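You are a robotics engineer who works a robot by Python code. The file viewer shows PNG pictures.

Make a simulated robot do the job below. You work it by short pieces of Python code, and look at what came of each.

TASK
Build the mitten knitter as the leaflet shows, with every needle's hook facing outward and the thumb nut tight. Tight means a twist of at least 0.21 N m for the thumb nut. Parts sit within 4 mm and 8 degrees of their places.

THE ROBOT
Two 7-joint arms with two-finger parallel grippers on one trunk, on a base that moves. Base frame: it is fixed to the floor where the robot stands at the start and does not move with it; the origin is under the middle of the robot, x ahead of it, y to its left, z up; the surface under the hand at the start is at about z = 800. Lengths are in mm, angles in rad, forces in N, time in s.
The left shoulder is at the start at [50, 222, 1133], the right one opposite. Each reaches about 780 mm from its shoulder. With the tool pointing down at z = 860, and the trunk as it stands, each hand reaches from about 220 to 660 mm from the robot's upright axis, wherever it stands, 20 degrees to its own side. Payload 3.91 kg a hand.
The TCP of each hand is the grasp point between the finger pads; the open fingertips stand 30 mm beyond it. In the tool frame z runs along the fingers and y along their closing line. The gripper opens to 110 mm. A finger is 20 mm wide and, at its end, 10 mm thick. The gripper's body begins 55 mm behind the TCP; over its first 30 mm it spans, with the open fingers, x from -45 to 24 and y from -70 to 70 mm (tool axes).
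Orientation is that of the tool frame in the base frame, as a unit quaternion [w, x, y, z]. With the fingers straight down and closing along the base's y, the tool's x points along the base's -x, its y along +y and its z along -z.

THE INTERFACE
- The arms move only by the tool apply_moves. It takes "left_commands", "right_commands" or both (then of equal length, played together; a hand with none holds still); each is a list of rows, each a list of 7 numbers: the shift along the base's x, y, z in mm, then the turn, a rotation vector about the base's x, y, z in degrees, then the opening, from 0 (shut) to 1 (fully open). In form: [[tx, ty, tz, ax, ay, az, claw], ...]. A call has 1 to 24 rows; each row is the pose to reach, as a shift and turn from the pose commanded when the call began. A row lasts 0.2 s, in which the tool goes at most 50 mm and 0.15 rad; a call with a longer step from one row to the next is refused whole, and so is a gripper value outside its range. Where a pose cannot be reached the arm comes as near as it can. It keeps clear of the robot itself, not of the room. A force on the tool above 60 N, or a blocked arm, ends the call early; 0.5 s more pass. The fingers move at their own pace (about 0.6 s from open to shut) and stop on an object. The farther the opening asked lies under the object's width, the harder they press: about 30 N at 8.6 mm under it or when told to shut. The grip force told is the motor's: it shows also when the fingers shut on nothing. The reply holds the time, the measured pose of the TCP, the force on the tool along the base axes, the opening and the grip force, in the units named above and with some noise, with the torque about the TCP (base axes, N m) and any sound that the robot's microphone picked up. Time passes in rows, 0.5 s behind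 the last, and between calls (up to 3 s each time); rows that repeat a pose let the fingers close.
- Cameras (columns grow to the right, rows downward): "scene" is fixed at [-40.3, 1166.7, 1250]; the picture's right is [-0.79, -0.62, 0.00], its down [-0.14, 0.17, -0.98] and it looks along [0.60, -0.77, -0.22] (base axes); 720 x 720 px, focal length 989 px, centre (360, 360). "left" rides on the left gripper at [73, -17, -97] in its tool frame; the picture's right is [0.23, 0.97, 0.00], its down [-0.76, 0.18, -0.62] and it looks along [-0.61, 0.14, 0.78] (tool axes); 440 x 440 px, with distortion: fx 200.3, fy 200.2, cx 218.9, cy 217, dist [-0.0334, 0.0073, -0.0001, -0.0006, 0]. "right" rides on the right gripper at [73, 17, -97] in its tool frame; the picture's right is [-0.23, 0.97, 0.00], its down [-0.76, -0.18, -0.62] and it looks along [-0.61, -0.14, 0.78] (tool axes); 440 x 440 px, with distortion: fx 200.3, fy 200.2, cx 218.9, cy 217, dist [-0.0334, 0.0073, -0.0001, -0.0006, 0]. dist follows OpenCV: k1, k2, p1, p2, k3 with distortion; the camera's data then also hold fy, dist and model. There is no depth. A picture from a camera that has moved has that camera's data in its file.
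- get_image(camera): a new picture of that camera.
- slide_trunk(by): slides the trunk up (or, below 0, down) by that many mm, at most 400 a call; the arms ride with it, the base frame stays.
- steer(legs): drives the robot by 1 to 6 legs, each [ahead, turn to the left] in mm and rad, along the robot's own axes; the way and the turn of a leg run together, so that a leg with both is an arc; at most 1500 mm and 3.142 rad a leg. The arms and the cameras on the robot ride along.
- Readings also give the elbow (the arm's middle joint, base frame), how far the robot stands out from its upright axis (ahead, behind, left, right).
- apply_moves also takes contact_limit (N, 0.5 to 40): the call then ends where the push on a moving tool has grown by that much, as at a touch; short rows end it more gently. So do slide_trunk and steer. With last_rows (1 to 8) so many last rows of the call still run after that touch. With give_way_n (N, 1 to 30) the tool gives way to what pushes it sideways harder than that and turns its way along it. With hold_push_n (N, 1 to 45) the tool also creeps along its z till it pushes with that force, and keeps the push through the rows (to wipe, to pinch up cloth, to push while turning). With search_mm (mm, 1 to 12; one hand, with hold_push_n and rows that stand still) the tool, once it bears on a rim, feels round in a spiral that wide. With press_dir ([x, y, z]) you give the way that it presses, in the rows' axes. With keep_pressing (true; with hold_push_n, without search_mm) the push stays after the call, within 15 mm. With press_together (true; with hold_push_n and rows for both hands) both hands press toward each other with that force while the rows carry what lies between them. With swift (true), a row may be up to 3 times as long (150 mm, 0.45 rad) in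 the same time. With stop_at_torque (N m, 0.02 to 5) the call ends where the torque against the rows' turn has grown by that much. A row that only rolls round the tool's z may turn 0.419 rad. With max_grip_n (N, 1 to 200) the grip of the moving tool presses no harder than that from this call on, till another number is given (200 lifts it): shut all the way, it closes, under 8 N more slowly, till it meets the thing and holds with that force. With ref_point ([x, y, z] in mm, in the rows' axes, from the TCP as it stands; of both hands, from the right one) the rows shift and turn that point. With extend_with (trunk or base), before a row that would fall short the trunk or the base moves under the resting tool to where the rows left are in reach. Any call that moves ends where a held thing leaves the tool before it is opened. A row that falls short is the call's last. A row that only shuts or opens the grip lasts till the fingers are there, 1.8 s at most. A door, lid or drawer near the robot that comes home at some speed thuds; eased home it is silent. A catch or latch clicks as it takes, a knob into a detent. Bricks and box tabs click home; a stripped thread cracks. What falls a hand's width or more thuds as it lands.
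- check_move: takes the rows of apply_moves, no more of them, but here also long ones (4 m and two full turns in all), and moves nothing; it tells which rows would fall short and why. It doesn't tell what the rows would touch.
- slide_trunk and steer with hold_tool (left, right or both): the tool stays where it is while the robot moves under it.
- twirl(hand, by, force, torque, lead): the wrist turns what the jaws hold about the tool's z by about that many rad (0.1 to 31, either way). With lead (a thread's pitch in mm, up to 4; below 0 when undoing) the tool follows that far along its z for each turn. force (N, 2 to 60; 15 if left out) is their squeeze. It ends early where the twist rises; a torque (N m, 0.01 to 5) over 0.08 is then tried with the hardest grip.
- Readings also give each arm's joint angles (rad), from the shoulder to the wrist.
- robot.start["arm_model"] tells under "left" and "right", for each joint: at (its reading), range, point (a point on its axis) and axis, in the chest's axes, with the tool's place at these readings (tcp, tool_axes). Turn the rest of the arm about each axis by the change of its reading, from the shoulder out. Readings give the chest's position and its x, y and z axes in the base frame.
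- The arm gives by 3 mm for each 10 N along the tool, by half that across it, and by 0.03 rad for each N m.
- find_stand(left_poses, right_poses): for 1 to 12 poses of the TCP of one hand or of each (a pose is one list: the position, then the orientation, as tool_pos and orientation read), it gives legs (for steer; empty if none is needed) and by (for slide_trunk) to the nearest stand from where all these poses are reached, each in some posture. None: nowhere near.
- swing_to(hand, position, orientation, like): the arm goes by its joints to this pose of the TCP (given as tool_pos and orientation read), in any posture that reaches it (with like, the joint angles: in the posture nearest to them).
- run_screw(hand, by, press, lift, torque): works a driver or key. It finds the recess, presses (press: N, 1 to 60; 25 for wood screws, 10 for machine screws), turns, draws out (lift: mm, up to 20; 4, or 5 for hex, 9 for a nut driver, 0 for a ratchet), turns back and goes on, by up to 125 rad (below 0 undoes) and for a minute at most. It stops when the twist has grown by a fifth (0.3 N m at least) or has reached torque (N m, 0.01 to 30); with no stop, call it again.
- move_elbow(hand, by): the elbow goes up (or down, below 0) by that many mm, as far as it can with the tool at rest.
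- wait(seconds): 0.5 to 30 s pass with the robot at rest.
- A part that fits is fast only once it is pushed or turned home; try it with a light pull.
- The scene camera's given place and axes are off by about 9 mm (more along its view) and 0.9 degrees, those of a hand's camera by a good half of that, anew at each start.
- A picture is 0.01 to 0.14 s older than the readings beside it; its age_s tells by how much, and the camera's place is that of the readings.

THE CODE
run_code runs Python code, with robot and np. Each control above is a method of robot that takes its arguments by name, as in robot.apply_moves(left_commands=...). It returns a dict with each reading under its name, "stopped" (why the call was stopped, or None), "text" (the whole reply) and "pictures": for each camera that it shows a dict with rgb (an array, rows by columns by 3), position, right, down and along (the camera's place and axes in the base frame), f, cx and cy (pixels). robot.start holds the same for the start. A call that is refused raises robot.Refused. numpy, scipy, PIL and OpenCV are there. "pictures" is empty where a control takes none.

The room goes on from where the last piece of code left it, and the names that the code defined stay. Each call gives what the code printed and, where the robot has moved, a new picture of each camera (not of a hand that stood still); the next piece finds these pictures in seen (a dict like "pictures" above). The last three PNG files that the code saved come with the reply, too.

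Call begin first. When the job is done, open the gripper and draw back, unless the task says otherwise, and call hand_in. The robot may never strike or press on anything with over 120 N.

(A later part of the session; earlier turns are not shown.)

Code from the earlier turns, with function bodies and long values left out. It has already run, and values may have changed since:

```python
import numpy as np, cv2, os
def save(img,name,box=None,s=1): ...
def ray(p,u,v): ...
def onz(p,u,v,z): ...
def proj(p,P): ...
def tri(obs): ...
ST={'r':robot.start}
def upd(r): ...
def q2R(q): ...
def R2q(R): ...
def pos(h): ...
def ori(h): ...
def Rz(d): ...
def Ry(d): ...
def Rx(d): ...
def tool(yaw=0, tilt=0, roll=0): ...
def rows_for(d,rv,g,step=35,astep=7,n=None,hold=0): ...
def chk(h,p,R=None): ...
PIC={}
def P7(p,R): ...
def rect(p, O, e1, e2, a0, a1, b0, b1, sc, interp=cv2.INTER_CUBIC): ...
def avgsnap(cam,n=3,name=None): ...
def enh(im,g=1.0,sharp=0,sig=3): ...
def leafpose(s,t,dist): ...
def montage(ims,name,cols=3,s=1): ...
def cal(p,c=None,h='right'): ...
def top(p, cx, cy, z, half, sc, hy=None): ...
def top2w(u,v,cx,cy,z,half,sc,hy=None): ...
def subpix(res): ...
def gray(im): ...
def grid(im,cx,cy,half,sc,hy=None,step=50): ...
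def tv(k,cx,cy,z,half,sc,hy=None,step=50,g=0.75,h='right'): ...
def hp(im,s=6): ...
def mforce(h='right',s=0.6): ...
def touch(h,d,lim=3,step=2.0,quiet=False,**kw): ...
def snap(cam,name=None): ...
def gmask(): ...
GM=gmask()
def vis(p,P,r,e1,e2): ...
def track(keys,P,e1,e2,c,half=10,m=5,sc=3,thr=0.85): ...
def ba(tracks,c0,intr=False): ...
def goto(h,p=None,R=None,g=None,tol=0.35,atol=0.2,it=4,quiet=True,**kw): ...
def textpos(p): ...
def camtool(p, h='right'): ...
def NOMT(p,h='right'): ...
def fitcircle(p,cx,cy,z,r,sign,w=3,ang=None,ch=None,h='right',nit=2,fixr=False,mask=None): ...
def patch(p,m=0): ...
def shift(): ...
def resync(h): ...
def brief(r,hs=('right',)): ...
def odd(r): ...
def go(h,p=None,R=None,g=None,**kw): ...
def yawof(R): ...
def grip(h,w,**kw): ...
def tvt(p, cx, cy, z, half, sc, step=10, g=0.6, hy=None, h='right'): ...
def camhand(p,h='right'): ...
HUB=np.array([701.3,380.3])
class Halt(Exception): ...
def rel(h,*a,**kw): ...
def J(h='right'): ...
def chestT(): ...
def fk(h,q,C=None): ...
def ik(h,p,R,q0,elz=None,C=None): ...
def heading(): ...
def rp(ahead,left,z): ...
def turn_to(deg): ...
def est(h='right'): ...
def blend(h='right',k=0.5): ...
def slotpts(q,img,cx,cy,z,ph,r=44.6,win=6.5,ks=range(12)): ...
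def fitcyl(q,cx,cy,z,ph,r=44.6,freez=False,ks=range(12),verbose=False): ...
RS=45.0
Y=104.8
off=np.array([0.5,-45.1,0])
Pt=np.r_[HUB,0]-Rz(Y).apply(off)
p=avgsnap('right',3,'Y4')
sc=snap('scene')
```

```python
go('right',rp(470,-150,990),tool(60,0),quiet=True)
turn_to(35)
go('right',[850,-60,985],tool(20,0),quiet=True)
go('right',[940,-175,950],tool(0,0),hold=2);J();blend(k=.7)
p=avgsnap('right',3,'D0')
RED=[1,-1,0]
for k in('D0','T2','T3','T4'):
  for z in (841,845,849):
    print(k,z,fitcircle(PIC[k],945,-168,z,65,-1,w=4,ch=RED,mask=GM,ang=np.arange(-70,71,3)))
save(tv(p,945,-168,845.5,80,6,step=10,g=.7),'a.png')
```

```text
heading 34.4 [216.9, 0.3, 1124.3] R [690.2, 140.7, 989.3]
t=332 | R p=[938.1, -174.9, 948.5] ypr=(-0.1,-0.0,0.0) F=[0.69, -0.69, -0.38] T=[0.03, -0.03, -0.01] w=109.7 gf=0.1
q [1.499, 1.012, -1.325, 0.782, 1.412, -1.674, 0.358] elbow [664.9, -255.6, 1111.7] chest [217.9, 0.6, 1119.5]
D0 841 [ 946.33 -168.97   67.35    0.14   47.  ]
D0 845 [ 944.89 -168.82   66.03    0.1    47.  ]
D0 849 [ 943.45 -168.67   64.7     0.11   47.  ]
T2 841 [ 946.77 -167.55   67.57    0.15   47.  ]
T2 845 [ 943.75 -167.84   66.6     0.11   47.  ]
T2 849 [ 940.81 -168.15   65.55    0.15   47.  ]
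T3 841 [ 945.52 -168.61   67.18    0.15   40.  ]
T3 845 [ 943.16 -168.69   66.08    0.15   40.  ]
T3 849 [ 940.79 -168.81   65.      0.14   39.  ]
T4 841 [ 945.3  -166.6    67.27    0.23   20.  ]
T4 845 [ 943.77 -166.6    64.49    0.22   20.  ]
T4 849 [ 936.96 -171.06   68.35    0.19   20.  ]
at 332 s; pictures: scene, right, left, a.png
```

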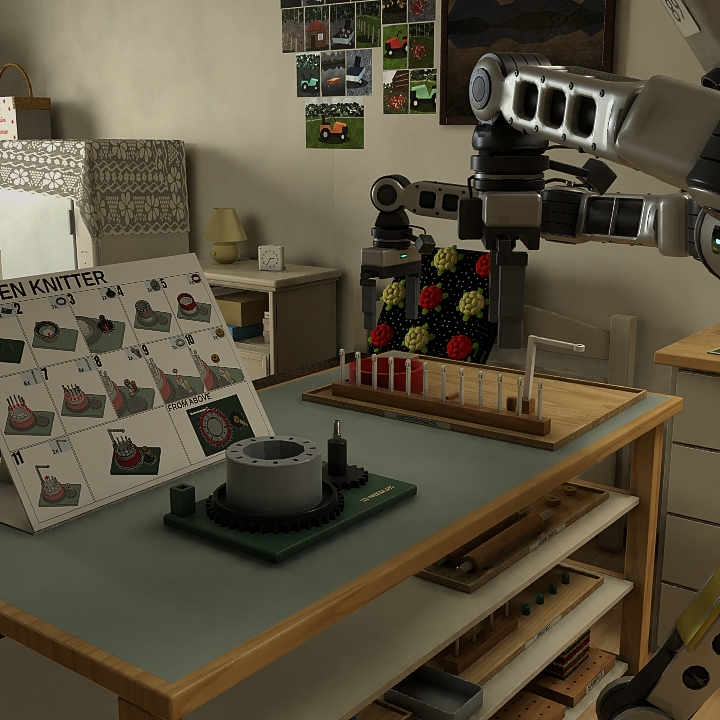

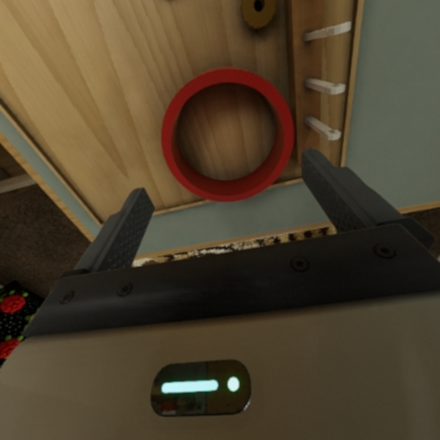

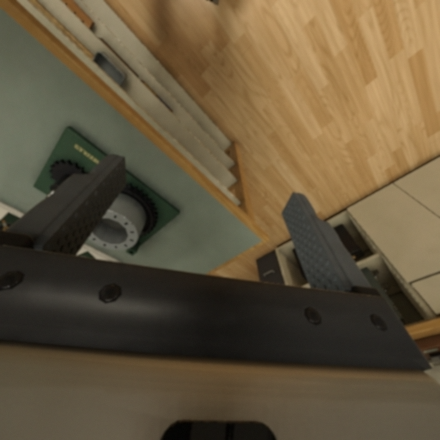

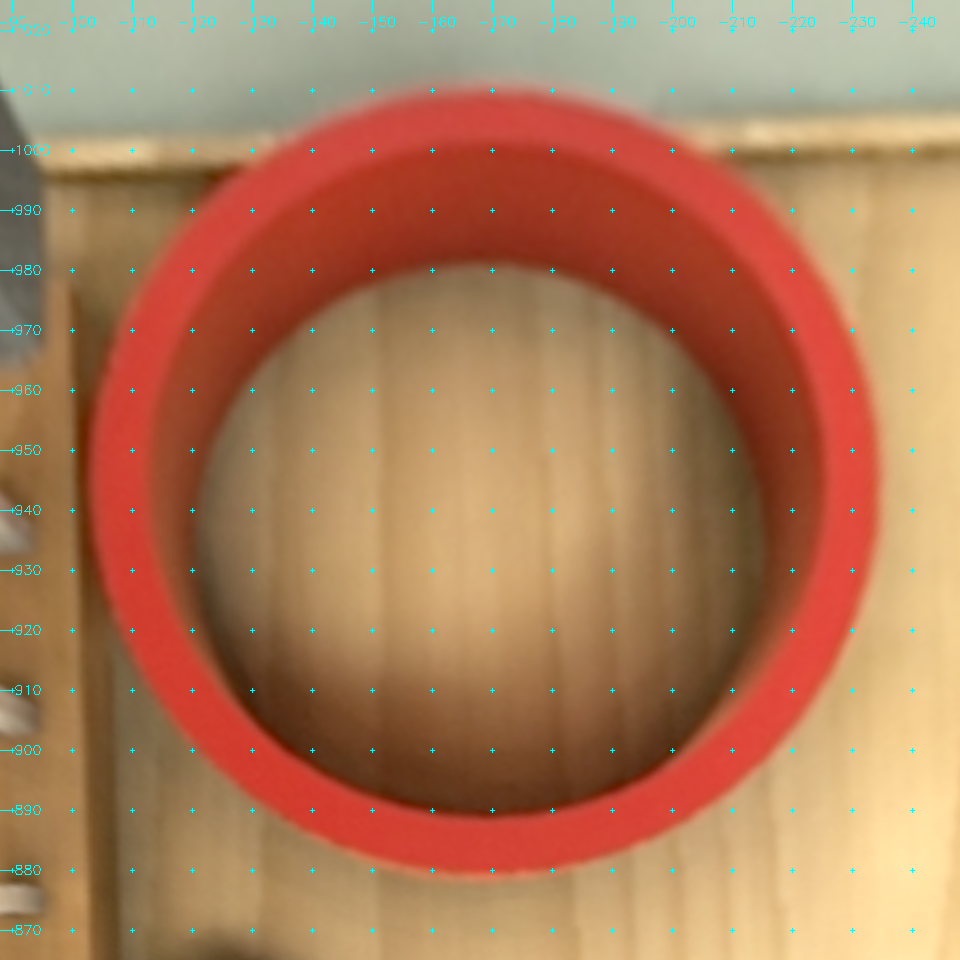

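```python
go('right',[884.2,-168.8,945],tool(90,0),g=28/110,quiet=True)
go('right',[884.2,-168.8,885],hold=1,quiet=True);print(blend(k=.7))
p=avgsnap('right',2,'D1');f=fitcircle(dict(camhand(p)),0,-61,845.5-est()[2],66,-1,w=4,ch=RED,ang=np.arange(-150,-40,3),h='left',fixr=True);print(f)
r=go('right',[884.2,-168.8,866.5],step=2,contact_limit=4);print(est())
if not r['stopped']:
    grip('right',0)
    rel('right',[0,0,15],step=4,hold=3)
p=avgsnap('right',2,'D2')
save(tvt(p,0,-55,-21,80,6),'a.png')
sc=snap('scene');save(enh(sc['rgb'],.6),'b.png',(320,310,480,420),7)
```

```text
[-1.34  1.68  1.55]
[ -1.28 -58.74  66.     0.1   37.  ]
t=338 | R p=[885.5, -167.5, 867.3] ypr=(89.8,-0.2,-0.0) F=[-0.3, -0.4, 1.0] T=[0.01, 0.02, 0.02] w=28.3 gf=0.0
[ 885.15 -167.92  867.6 ]
t=339 | R p=[885.5, -167.5, 867.2] ypr=(89.8,-0.2,-0.0) F=[-0.01, 0.14, 0.02] T=[-0.02, 0.07, -0.01] w=9.5 gf=29.5
t=340 | R p=[883.7, -168.6, 879.0] ypr=(89.8,-0.2,-0.0) F=[-0.09, 0.16, -1.14] T=[-0.06, 0.04, 0.03] w=9.5 gf=30.2
at 340 s; pictures: scene, right, a.png, b.png
```

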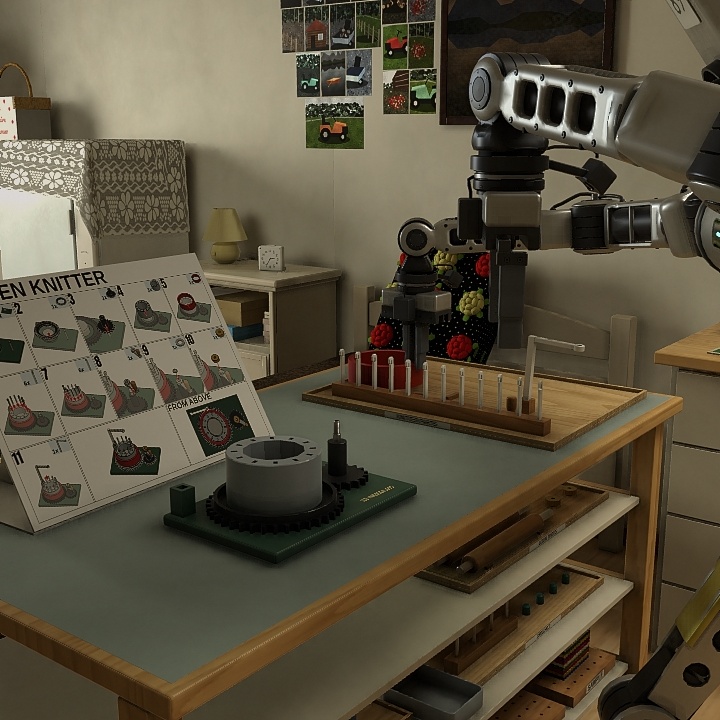

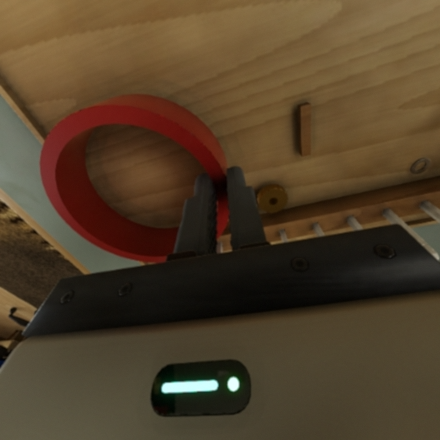

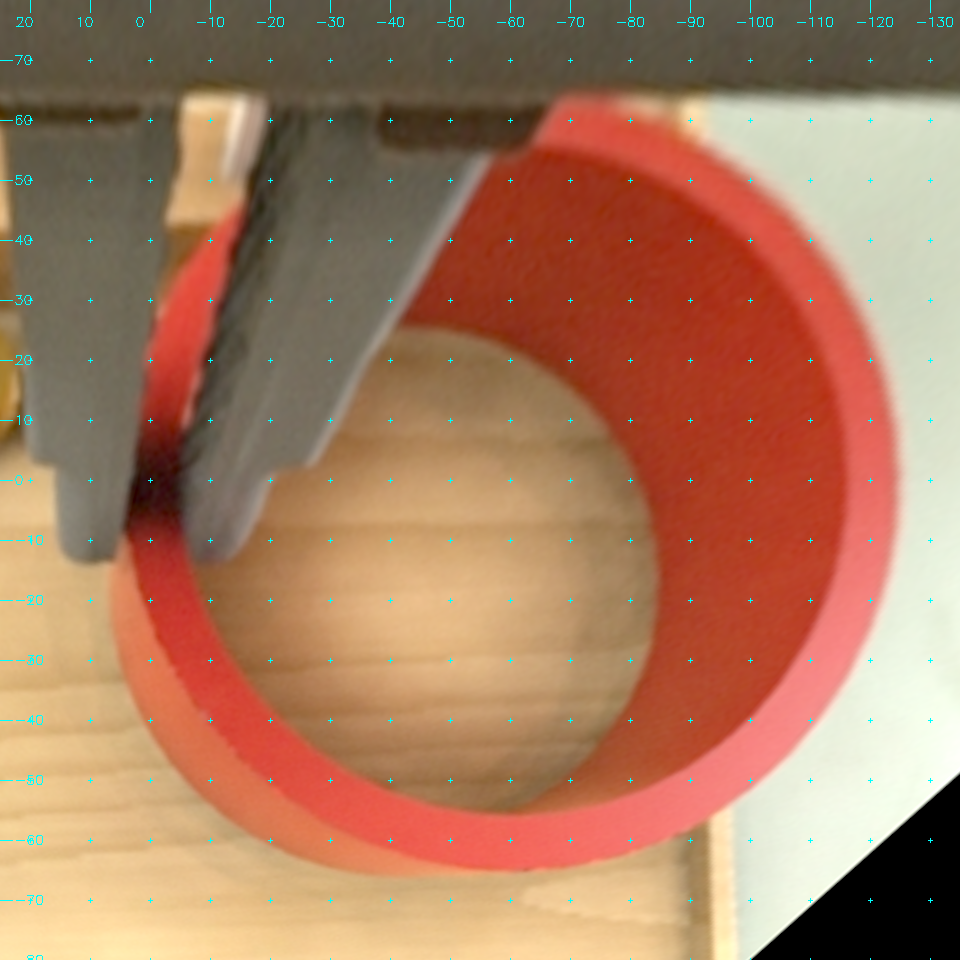

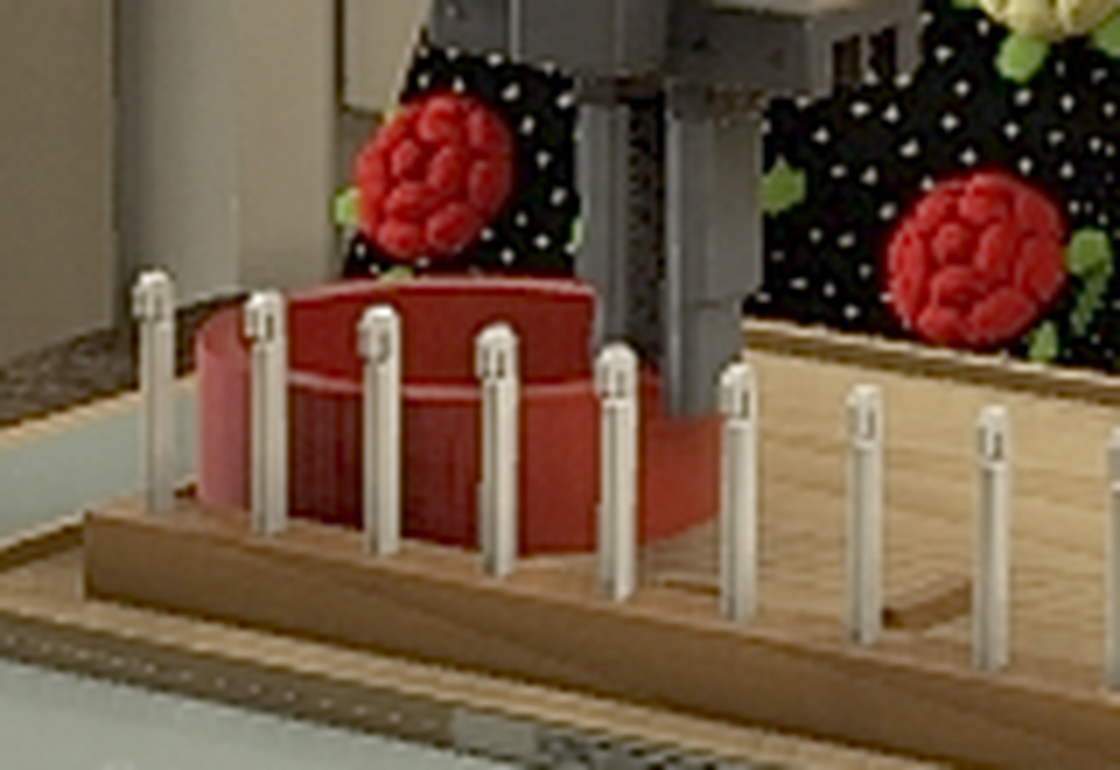

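```python
go('right',[884,-170,990],step=15,quiet=True)
go('right',[840,-60,995],step=20,quiet=True)
go('right',rp(470,-150,995),tool(85,0),step=20,quiet=True);J()
turn_to(56)
Y=104.8;off=np.array([0,-60.5,0]);Pt=np.r_[HUB,0]-Rz(Y).apply(off)
go('right',[Pt[0],Pt[1],985],tool(Y,0),step=15,hold=1);print(blend(k=.8))
go('right',[Pt[0],Pt[1],955],step=10,hold=2);print(blend(k=.5));J()
p=avgsnap('right',3,'D3');ch=camhand(p);print(fitcyl(ch,0,-60.5,885-est()[2],0.5,r=RS,freez=True,verbose=True))
montage([tvt(p,0,-55,-21,75,5),tvt(p,0,-55,-61,75,5)],'a.png',2)
```

```text
q [1.497, 0.613, -1.302, 1.632, 1.527, -1.803, 0.127] elbow [681.9, -138.2, 1119.9] chest [216.0, -1.4, 1131.6]
heading 55.2 [215.9, -1.4, 1131.6] R [609.4, 300.1, 993.8]
t=350 | R p=[642.8, 364.6, 984.5] ypr=(104.8,-0.1,-0.1) F=[-0.9, -1.1, -1.1] T=[-0.02, 0.09, 0.01] w=9.5 gf=29.5
[ 0.76 -0.39  0.3 ]
t=351 | R p=[641.3, 365.1, 953.8] ypr=(104.8,-0.1,-0.1) F=[0.08, 0.09, -1.23] T=[-0.03, 0.09, 0.01] w=9.5 gf=29.9
[-0.86  0.65 -0.25]
q [1.461, 0.436, -1.337, 1.25, 1.415, -1.716, -0.075] elbow [675.1, 79.9, 1104.7] chest [215.9, -1.5, 1131.6]
[ 0  7  9 11] [[ 0.01  0.26 -0.47  0.02]
 [-0.51 -0.06  0.55  0.04]]
[ -2.03 -58.46 -65.36   1.     0.33   4.  ]
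at 351 s; pictures: scene, right, left, a.png
```

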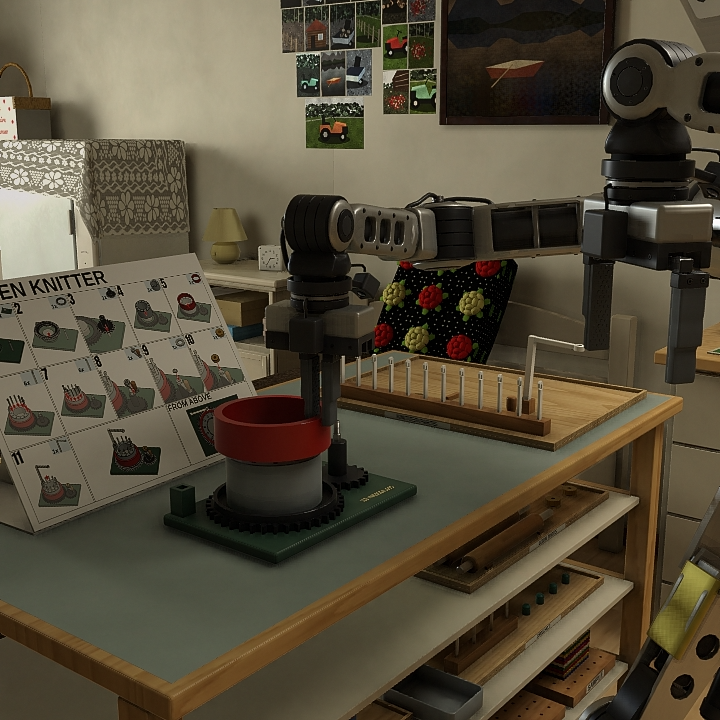

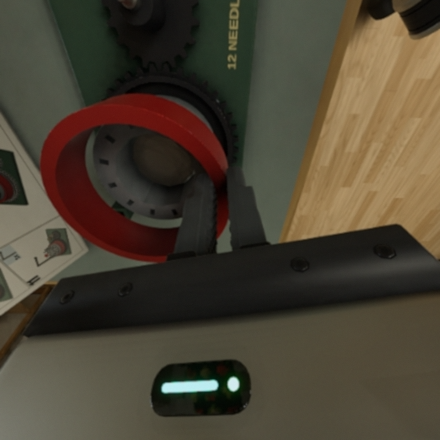

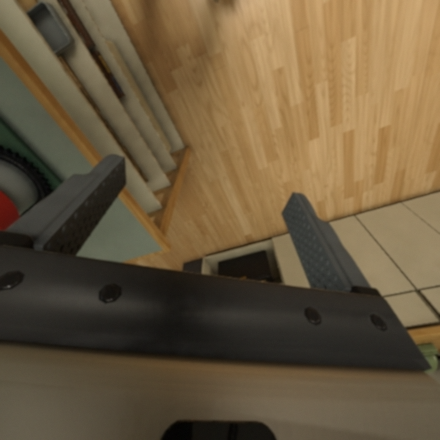

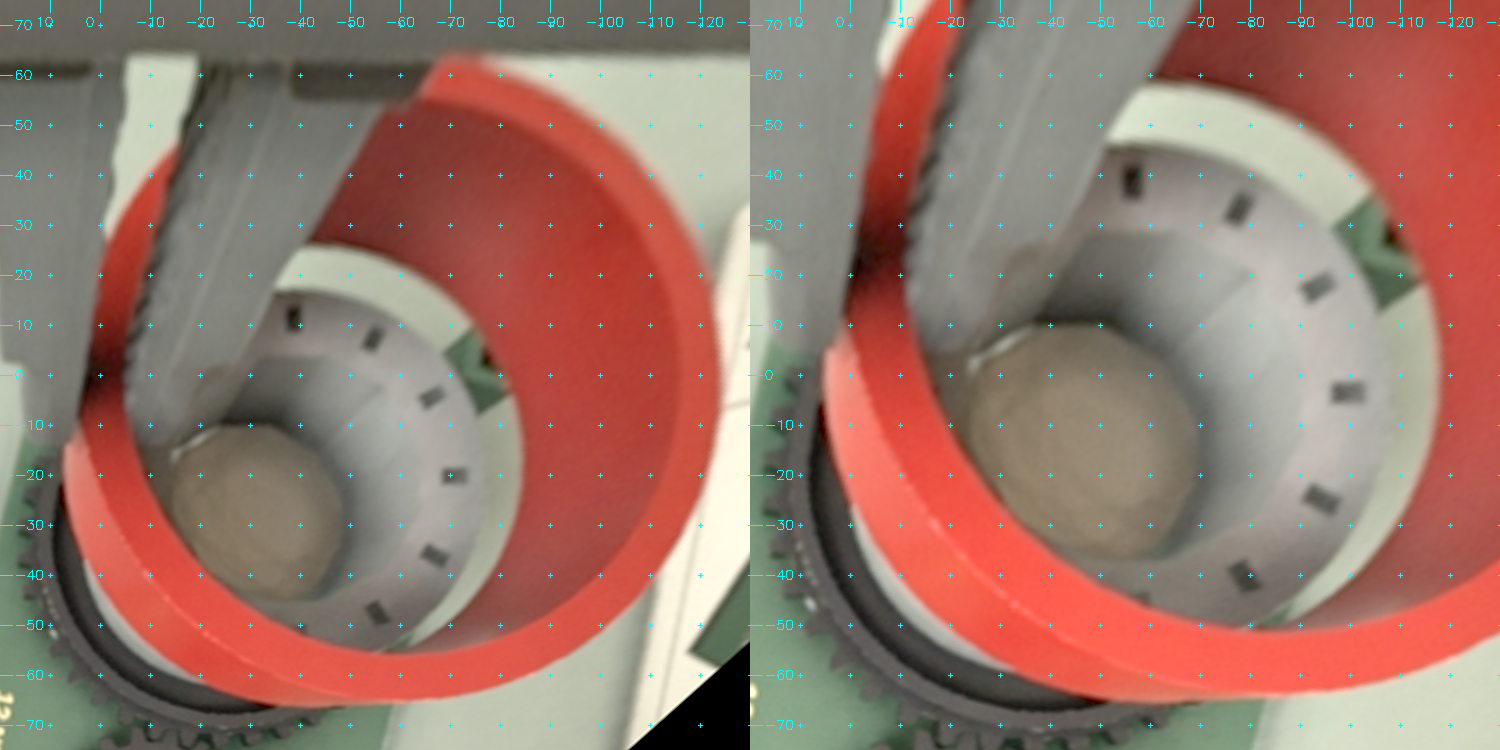

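```python
rel('right',Rz(Y).apply([-1.0,0.4,0])+[0,0,-4],step=2,quiet=True)
r=rel('right',[0,0,-34],step=1.5,contact_limit=3);print(mforce(),ST['r']['right_torque'],est())
p=avgsnap('right',3,'D4');save(tvt(p,0,-55,-21,75,6),'a.png')
```

```text
t=358 | R p=[641.9, 364.6, 916.2] ypr=(104.8,-0.1,-0.1) F=[0.1, -0.5, -1.6] T=[-0.03, 0.1, -0.03] w=9.5 gf=29.7
[ 0.01 -0.26 -1.04] [-0.04, 0.09, 0.01] [641.91 365.27 915.86]
at 358 s; pictures: scene, right, a.png
```

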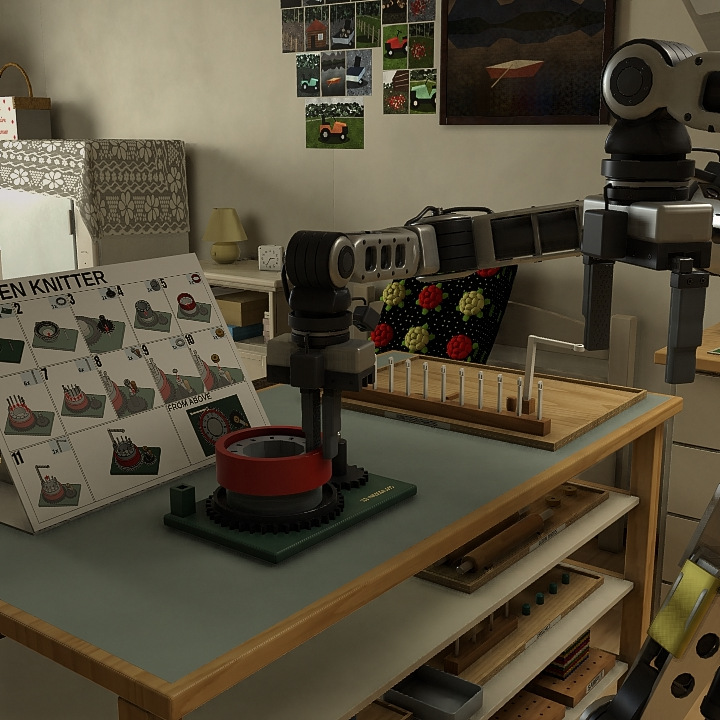

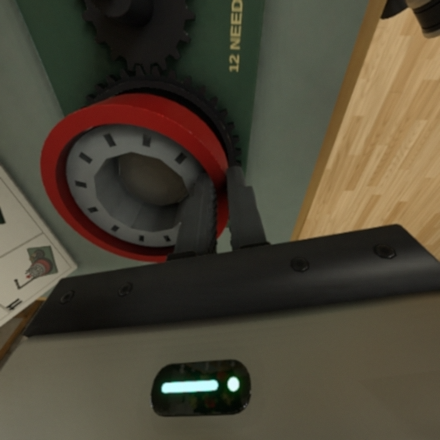

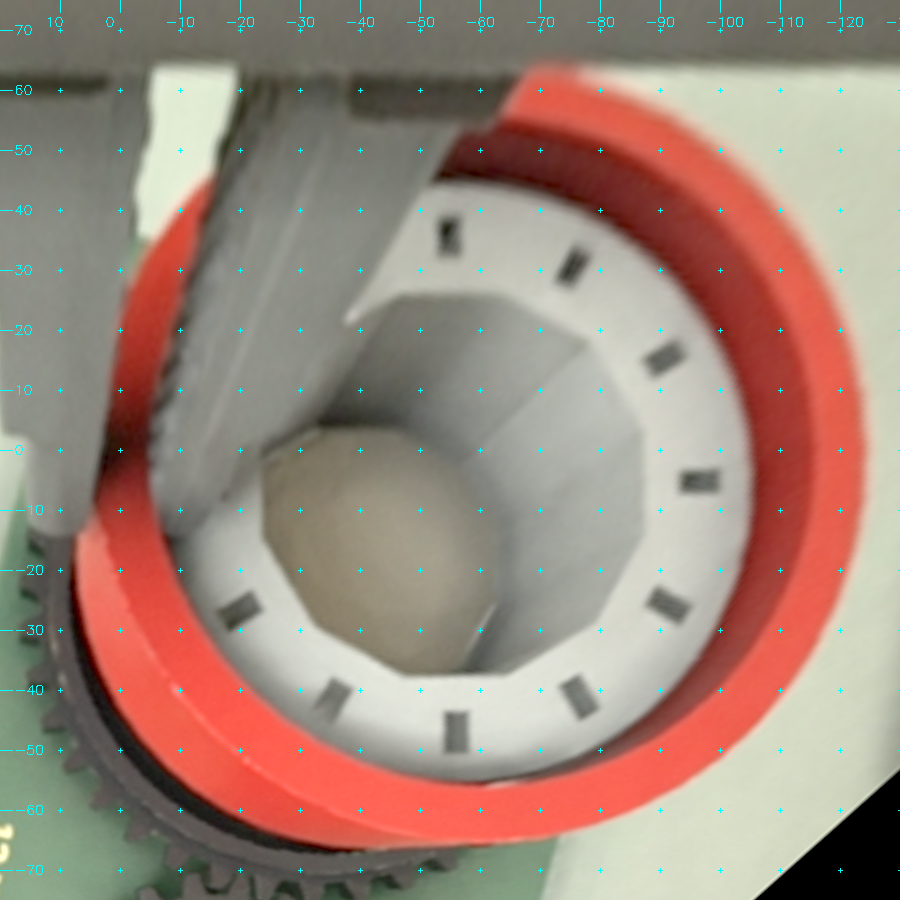

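```python
r=grip('right',17);print(r['text'].split('chest axes')[-1])
rel('right',[0,0,35],step=8,quiet=True)
go('right',[701,380,955],tool(60,0),g=1,hold=2,quiet=True);print(blend())
p=avgsnap('right',3,'D5');print(fitcyl(cal(p),701.3,380.3,885,15.3,r=RS,freez=True))
sc=snap('scene');save(enh(sc['rgb'],.6),'b.png',(160,400,400,560),5)
save(tv(p,701,380,864,90,5,step=10,g=.6),'a.png')
```

```text
t=359 | R p=[641.8, 364.5, 916.2] ypr=(104.8,-0.1,-0.1) F=[0.09, 0.14, -0.49] T=[0.03, 0.02, 0.0] w=16.7 gf=0.1
: [[0.5697, 0.8219, 0.0], [-0.8219, 0.5697, 0.0], [0.0, 0.0, 1.0]]
[ 0.5   0.22 -1.25]
[701.35 379.28 885.11  15.5    0.11  12.  ]
at 363 s; pictures: scene, right, b.png, a.png
```

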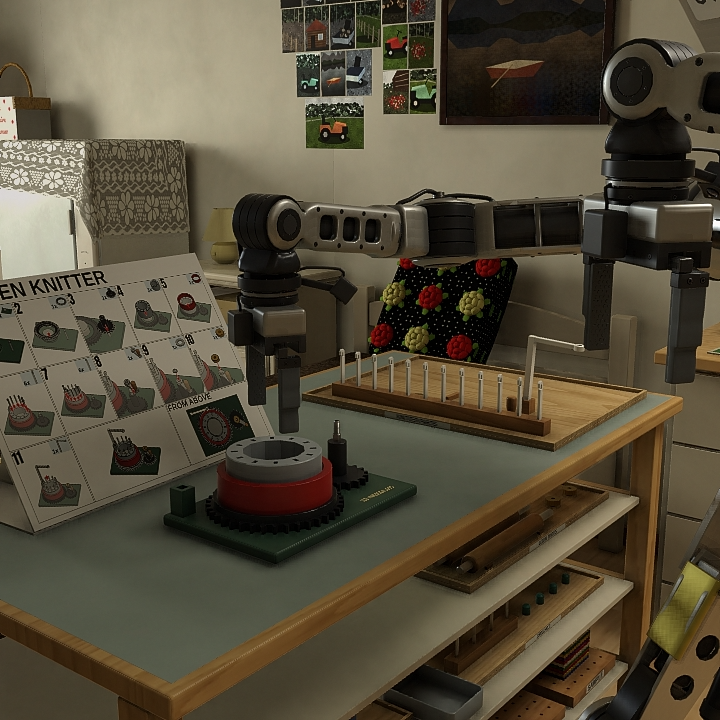

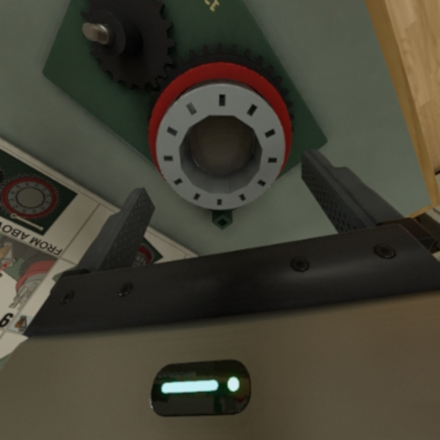

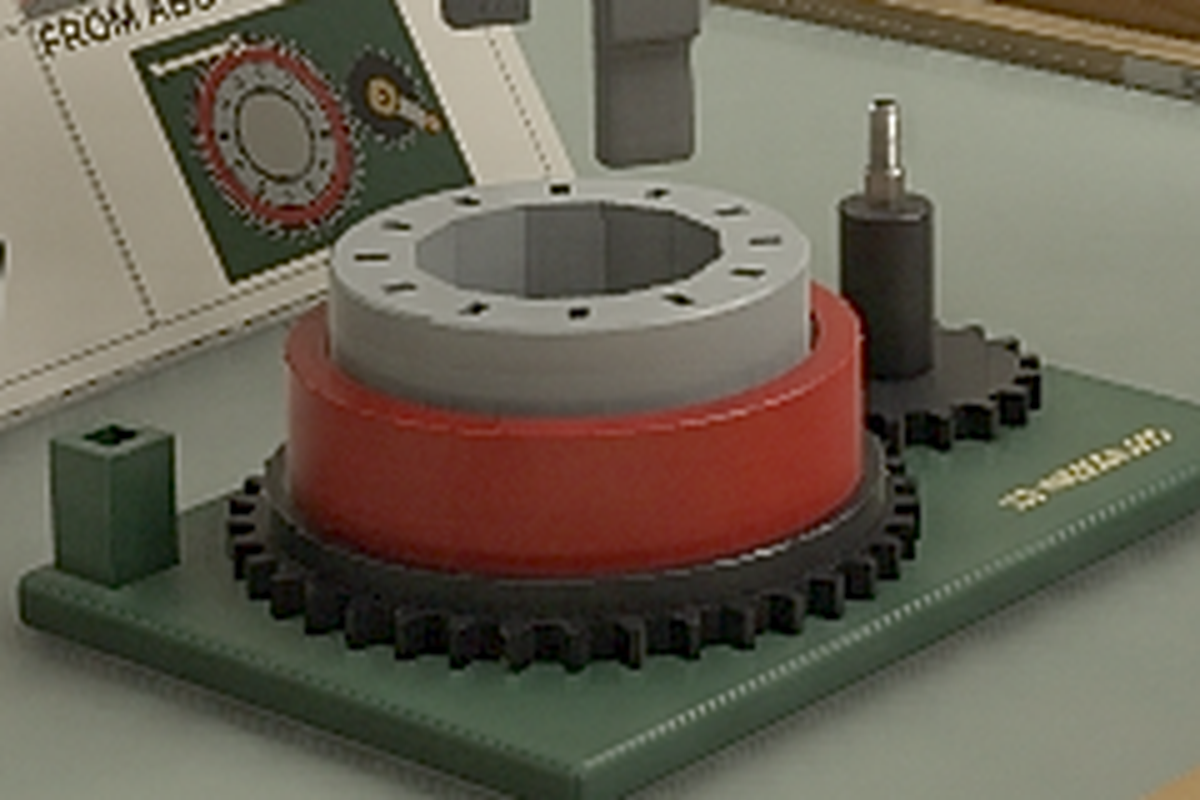

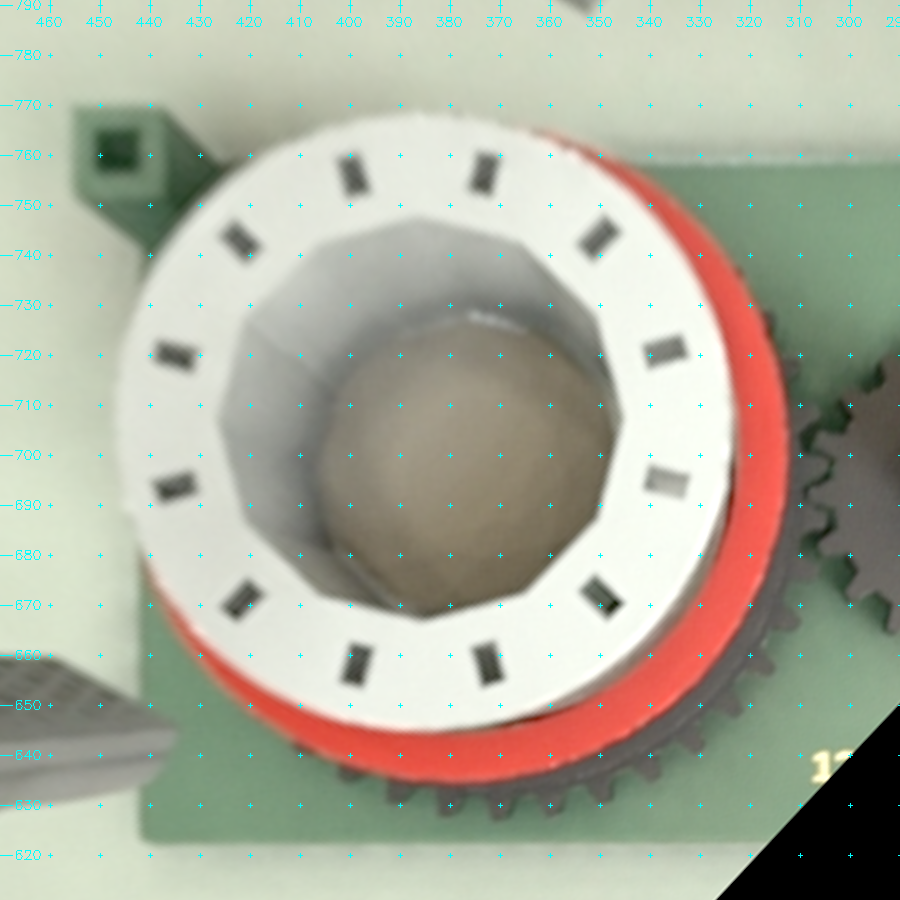

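```python
for ang in (200,340):
    c_=np.r_[HUB,0]+Rz(ang).apply([70,0,0])
    go('right',[c_[0],c_[1],945],tool(ang-180 if ang<270 else ang-270,0),g=0,quiet=True);blend(k=.6)
    go('right',[c_[0],c_[1],922],quiet=True)
    r=rel('right',[0,0,-36],step=1.5,contact_limit=4);print(ang,'top',est()[2]-30)
    rel('right',[0,0,50],step=10,quiet=True)
```

```text
t=370 | R p=[634.9, 354.6, 895.2] ypr=(19.8,0.2,-0.2) F=[-0.8, -0.1, 1.2] T=[0.03, -0.02, -0.02] w=0.1 gf=21.0 || stopped in row 21 (right hand): the force on the tool changed by as much as was asked; the commanded pose now lies on the row's line, as far along as the tool got
200 top 865.4244329426917
t=379 | R p=[768.0, 357.0, 893.9] ypr=(70.0,-0.0,-0.3) F=[0.6, -0.2, 0.6] T=[0.0, 0.01, 0.03] w=0.1 gf=21.2 || stopped in row 21 (right hand): the force on the tool changed by as much as was asked; the commanded pose now lies on the row's line, as far along as the tool got
340 top 864.3624084506137
at 380 s; pictures: scene, right
```

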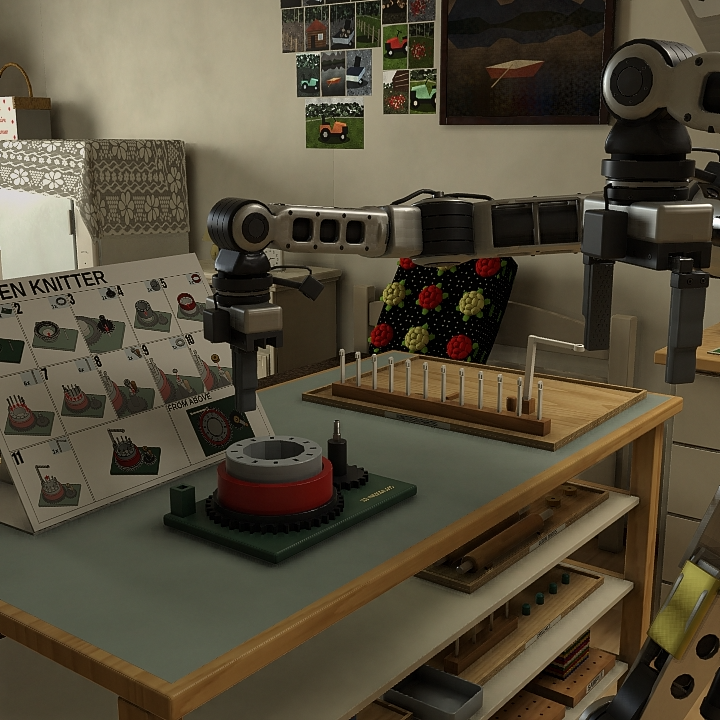

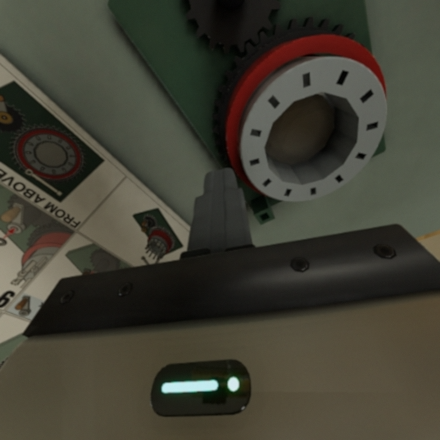

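```python
go('right',rp(470,-150,985),tool(70,0),g=1,quiet=True)
turn_to(35)
go('right',[820,30,975],tool(90,0),quiet=True);blend(k=.7)
go('right',[820,0,900],hold=2);J()
p=avgsnap('right',3,'N0')
save(enh(p['rgb'][:220],.9),'a.png',None,3.5)
```

```text
heading 34.7 [216.0, -0.3, 1138.5] R [686.6, 141.5, 987.4]
t=386 | R p=[819.7, 1.9, 899.0] ypr=(90.0,-0.4,0.1) F=[-0.19, -0.38, -0.62] T=[0.01, -0.03, 0.0] w=109.9 gf=0.1
q [1.328, 0.958, -1.363, 1.442, 1.431, -1.567, -0.496] elbow [665.5, -239.7, 1094.7] chest [217.0, 0.6, 1135.3]
at 386 s; pictures: scene, right, left, a.png
```

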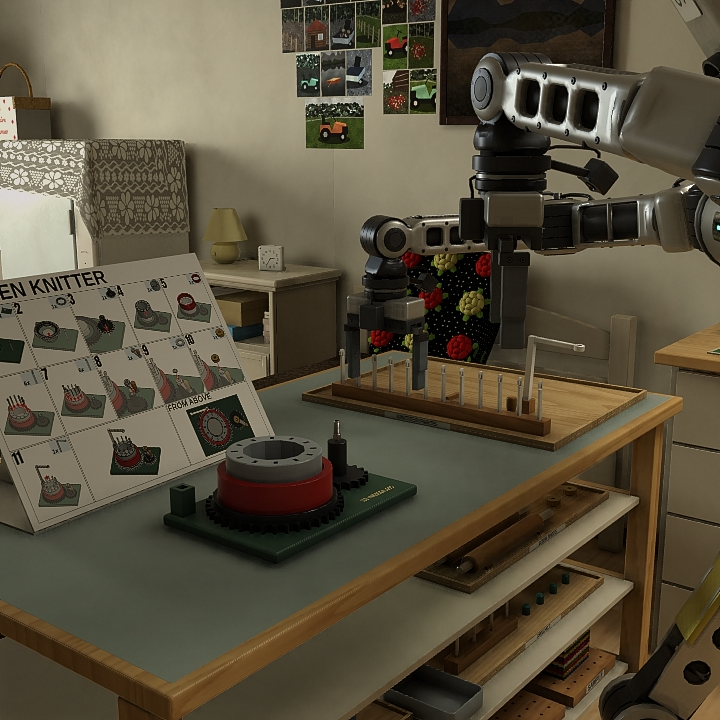

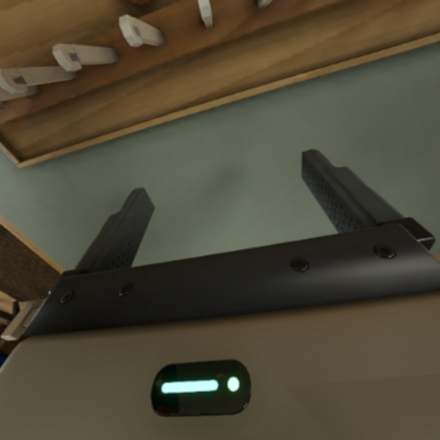

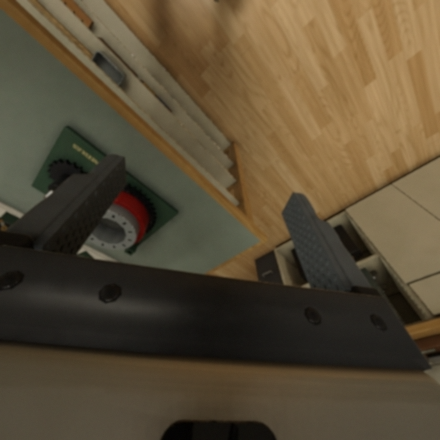

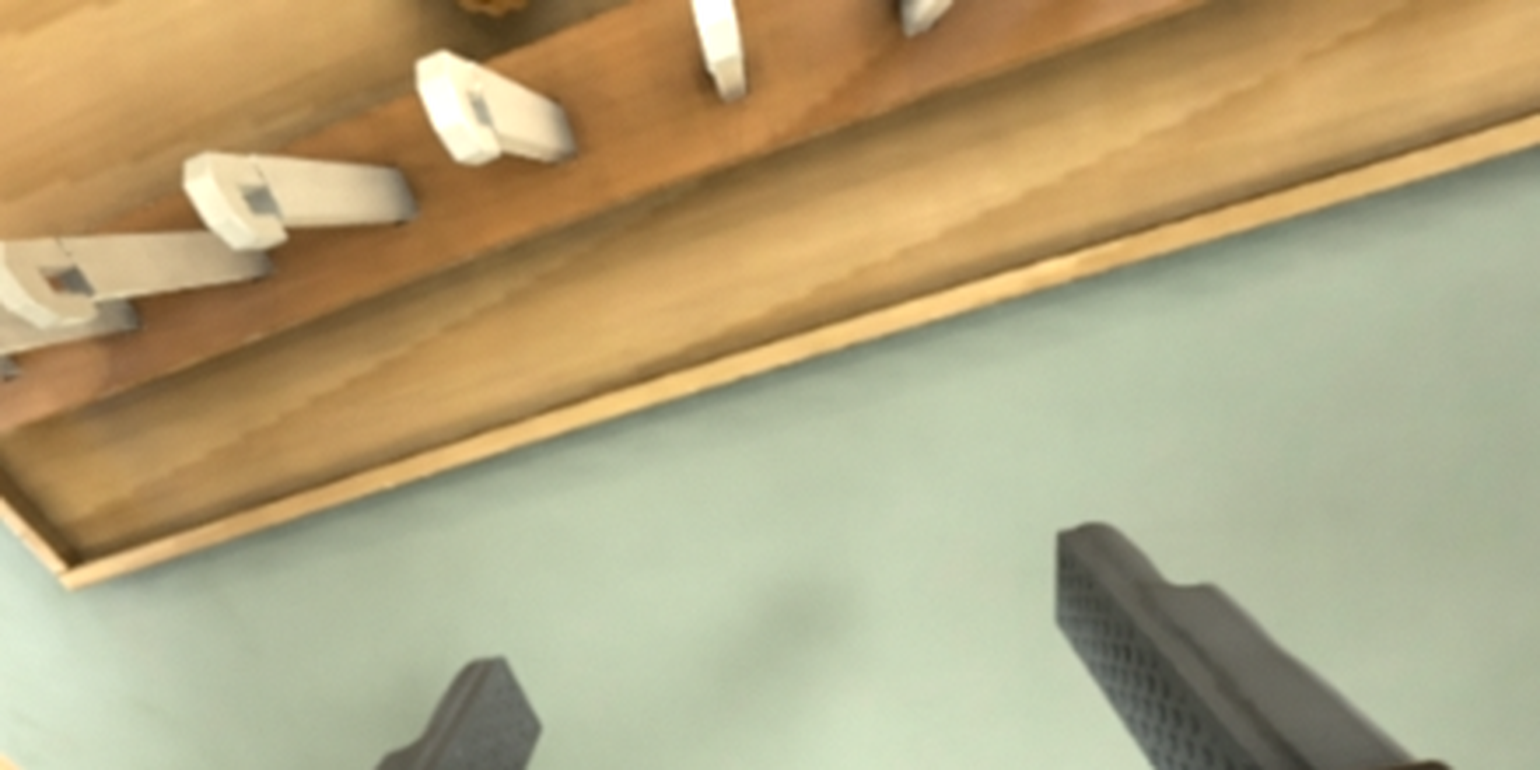

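```python
def tcp_for_cam(c,Rr): return np.array(c,float)-Rr.apply([68.6,13.4,-96.4])
go('right',[820,10,975],quiet=True)
for nm,c_,Rr in [('N1',[780,-20,915],tool(-25,62)),('N2',[690,-22,915],tool(-25,62))]:
    P=tcp_for_cam(c_,Rr);print(P,chk('right',P,Rr))
    go('right',P+[0,0,25],Rr,quiet=True);blend(k=.7)
    go('right',P,Rr,hold=2);J()
    p=avgsnap('right',4,nm)
    rel('right',[0,0,25],quiet=True)
save(enh(PIC['N1']['rgb'][:280][::-1,::-1],.9),'a.png',None,3.5)
save(enh(PIC['N2']['rgb'][:280][::-1,::-1],.9),'b.png',None,3.5)
```

```text
[880.67 -81.73 930.31] every row is in reach
t=392 | R p=[880.3, -82.8, 929.8] ypr=(-24.8,61.9,-0.2) F=[0.15, -0.05, -0.32] T=[-0.02, 0.02, -0.01] w=109.9 gf=0.1
q [1.061, 1.087, -1.328, 1.824, 0.236, -1.676, 1.794] elbow [642.8, -284.1, 1066.5] chest [216.3, 1.0, 1138.3]
[790.67 -83.73 930.31] every row is in reach
t=395 | R p=[788.2, -85.3, 930.6] ypr=(-24.7,62.0,-0.0) F=[0.28, 0.4, -0.39] T=[0.0, 0.0, -0.02] w=109.9 gf=0.1
q [1.023, 1.14, -1.389, 2.161, 0.227, -1.929, 1.944] elbow [634.0, -297.4, 1067.1] chest [216.4, -0.0, 1138.4]
at 395 s; pictures: scene, right, a.png, b.png
```

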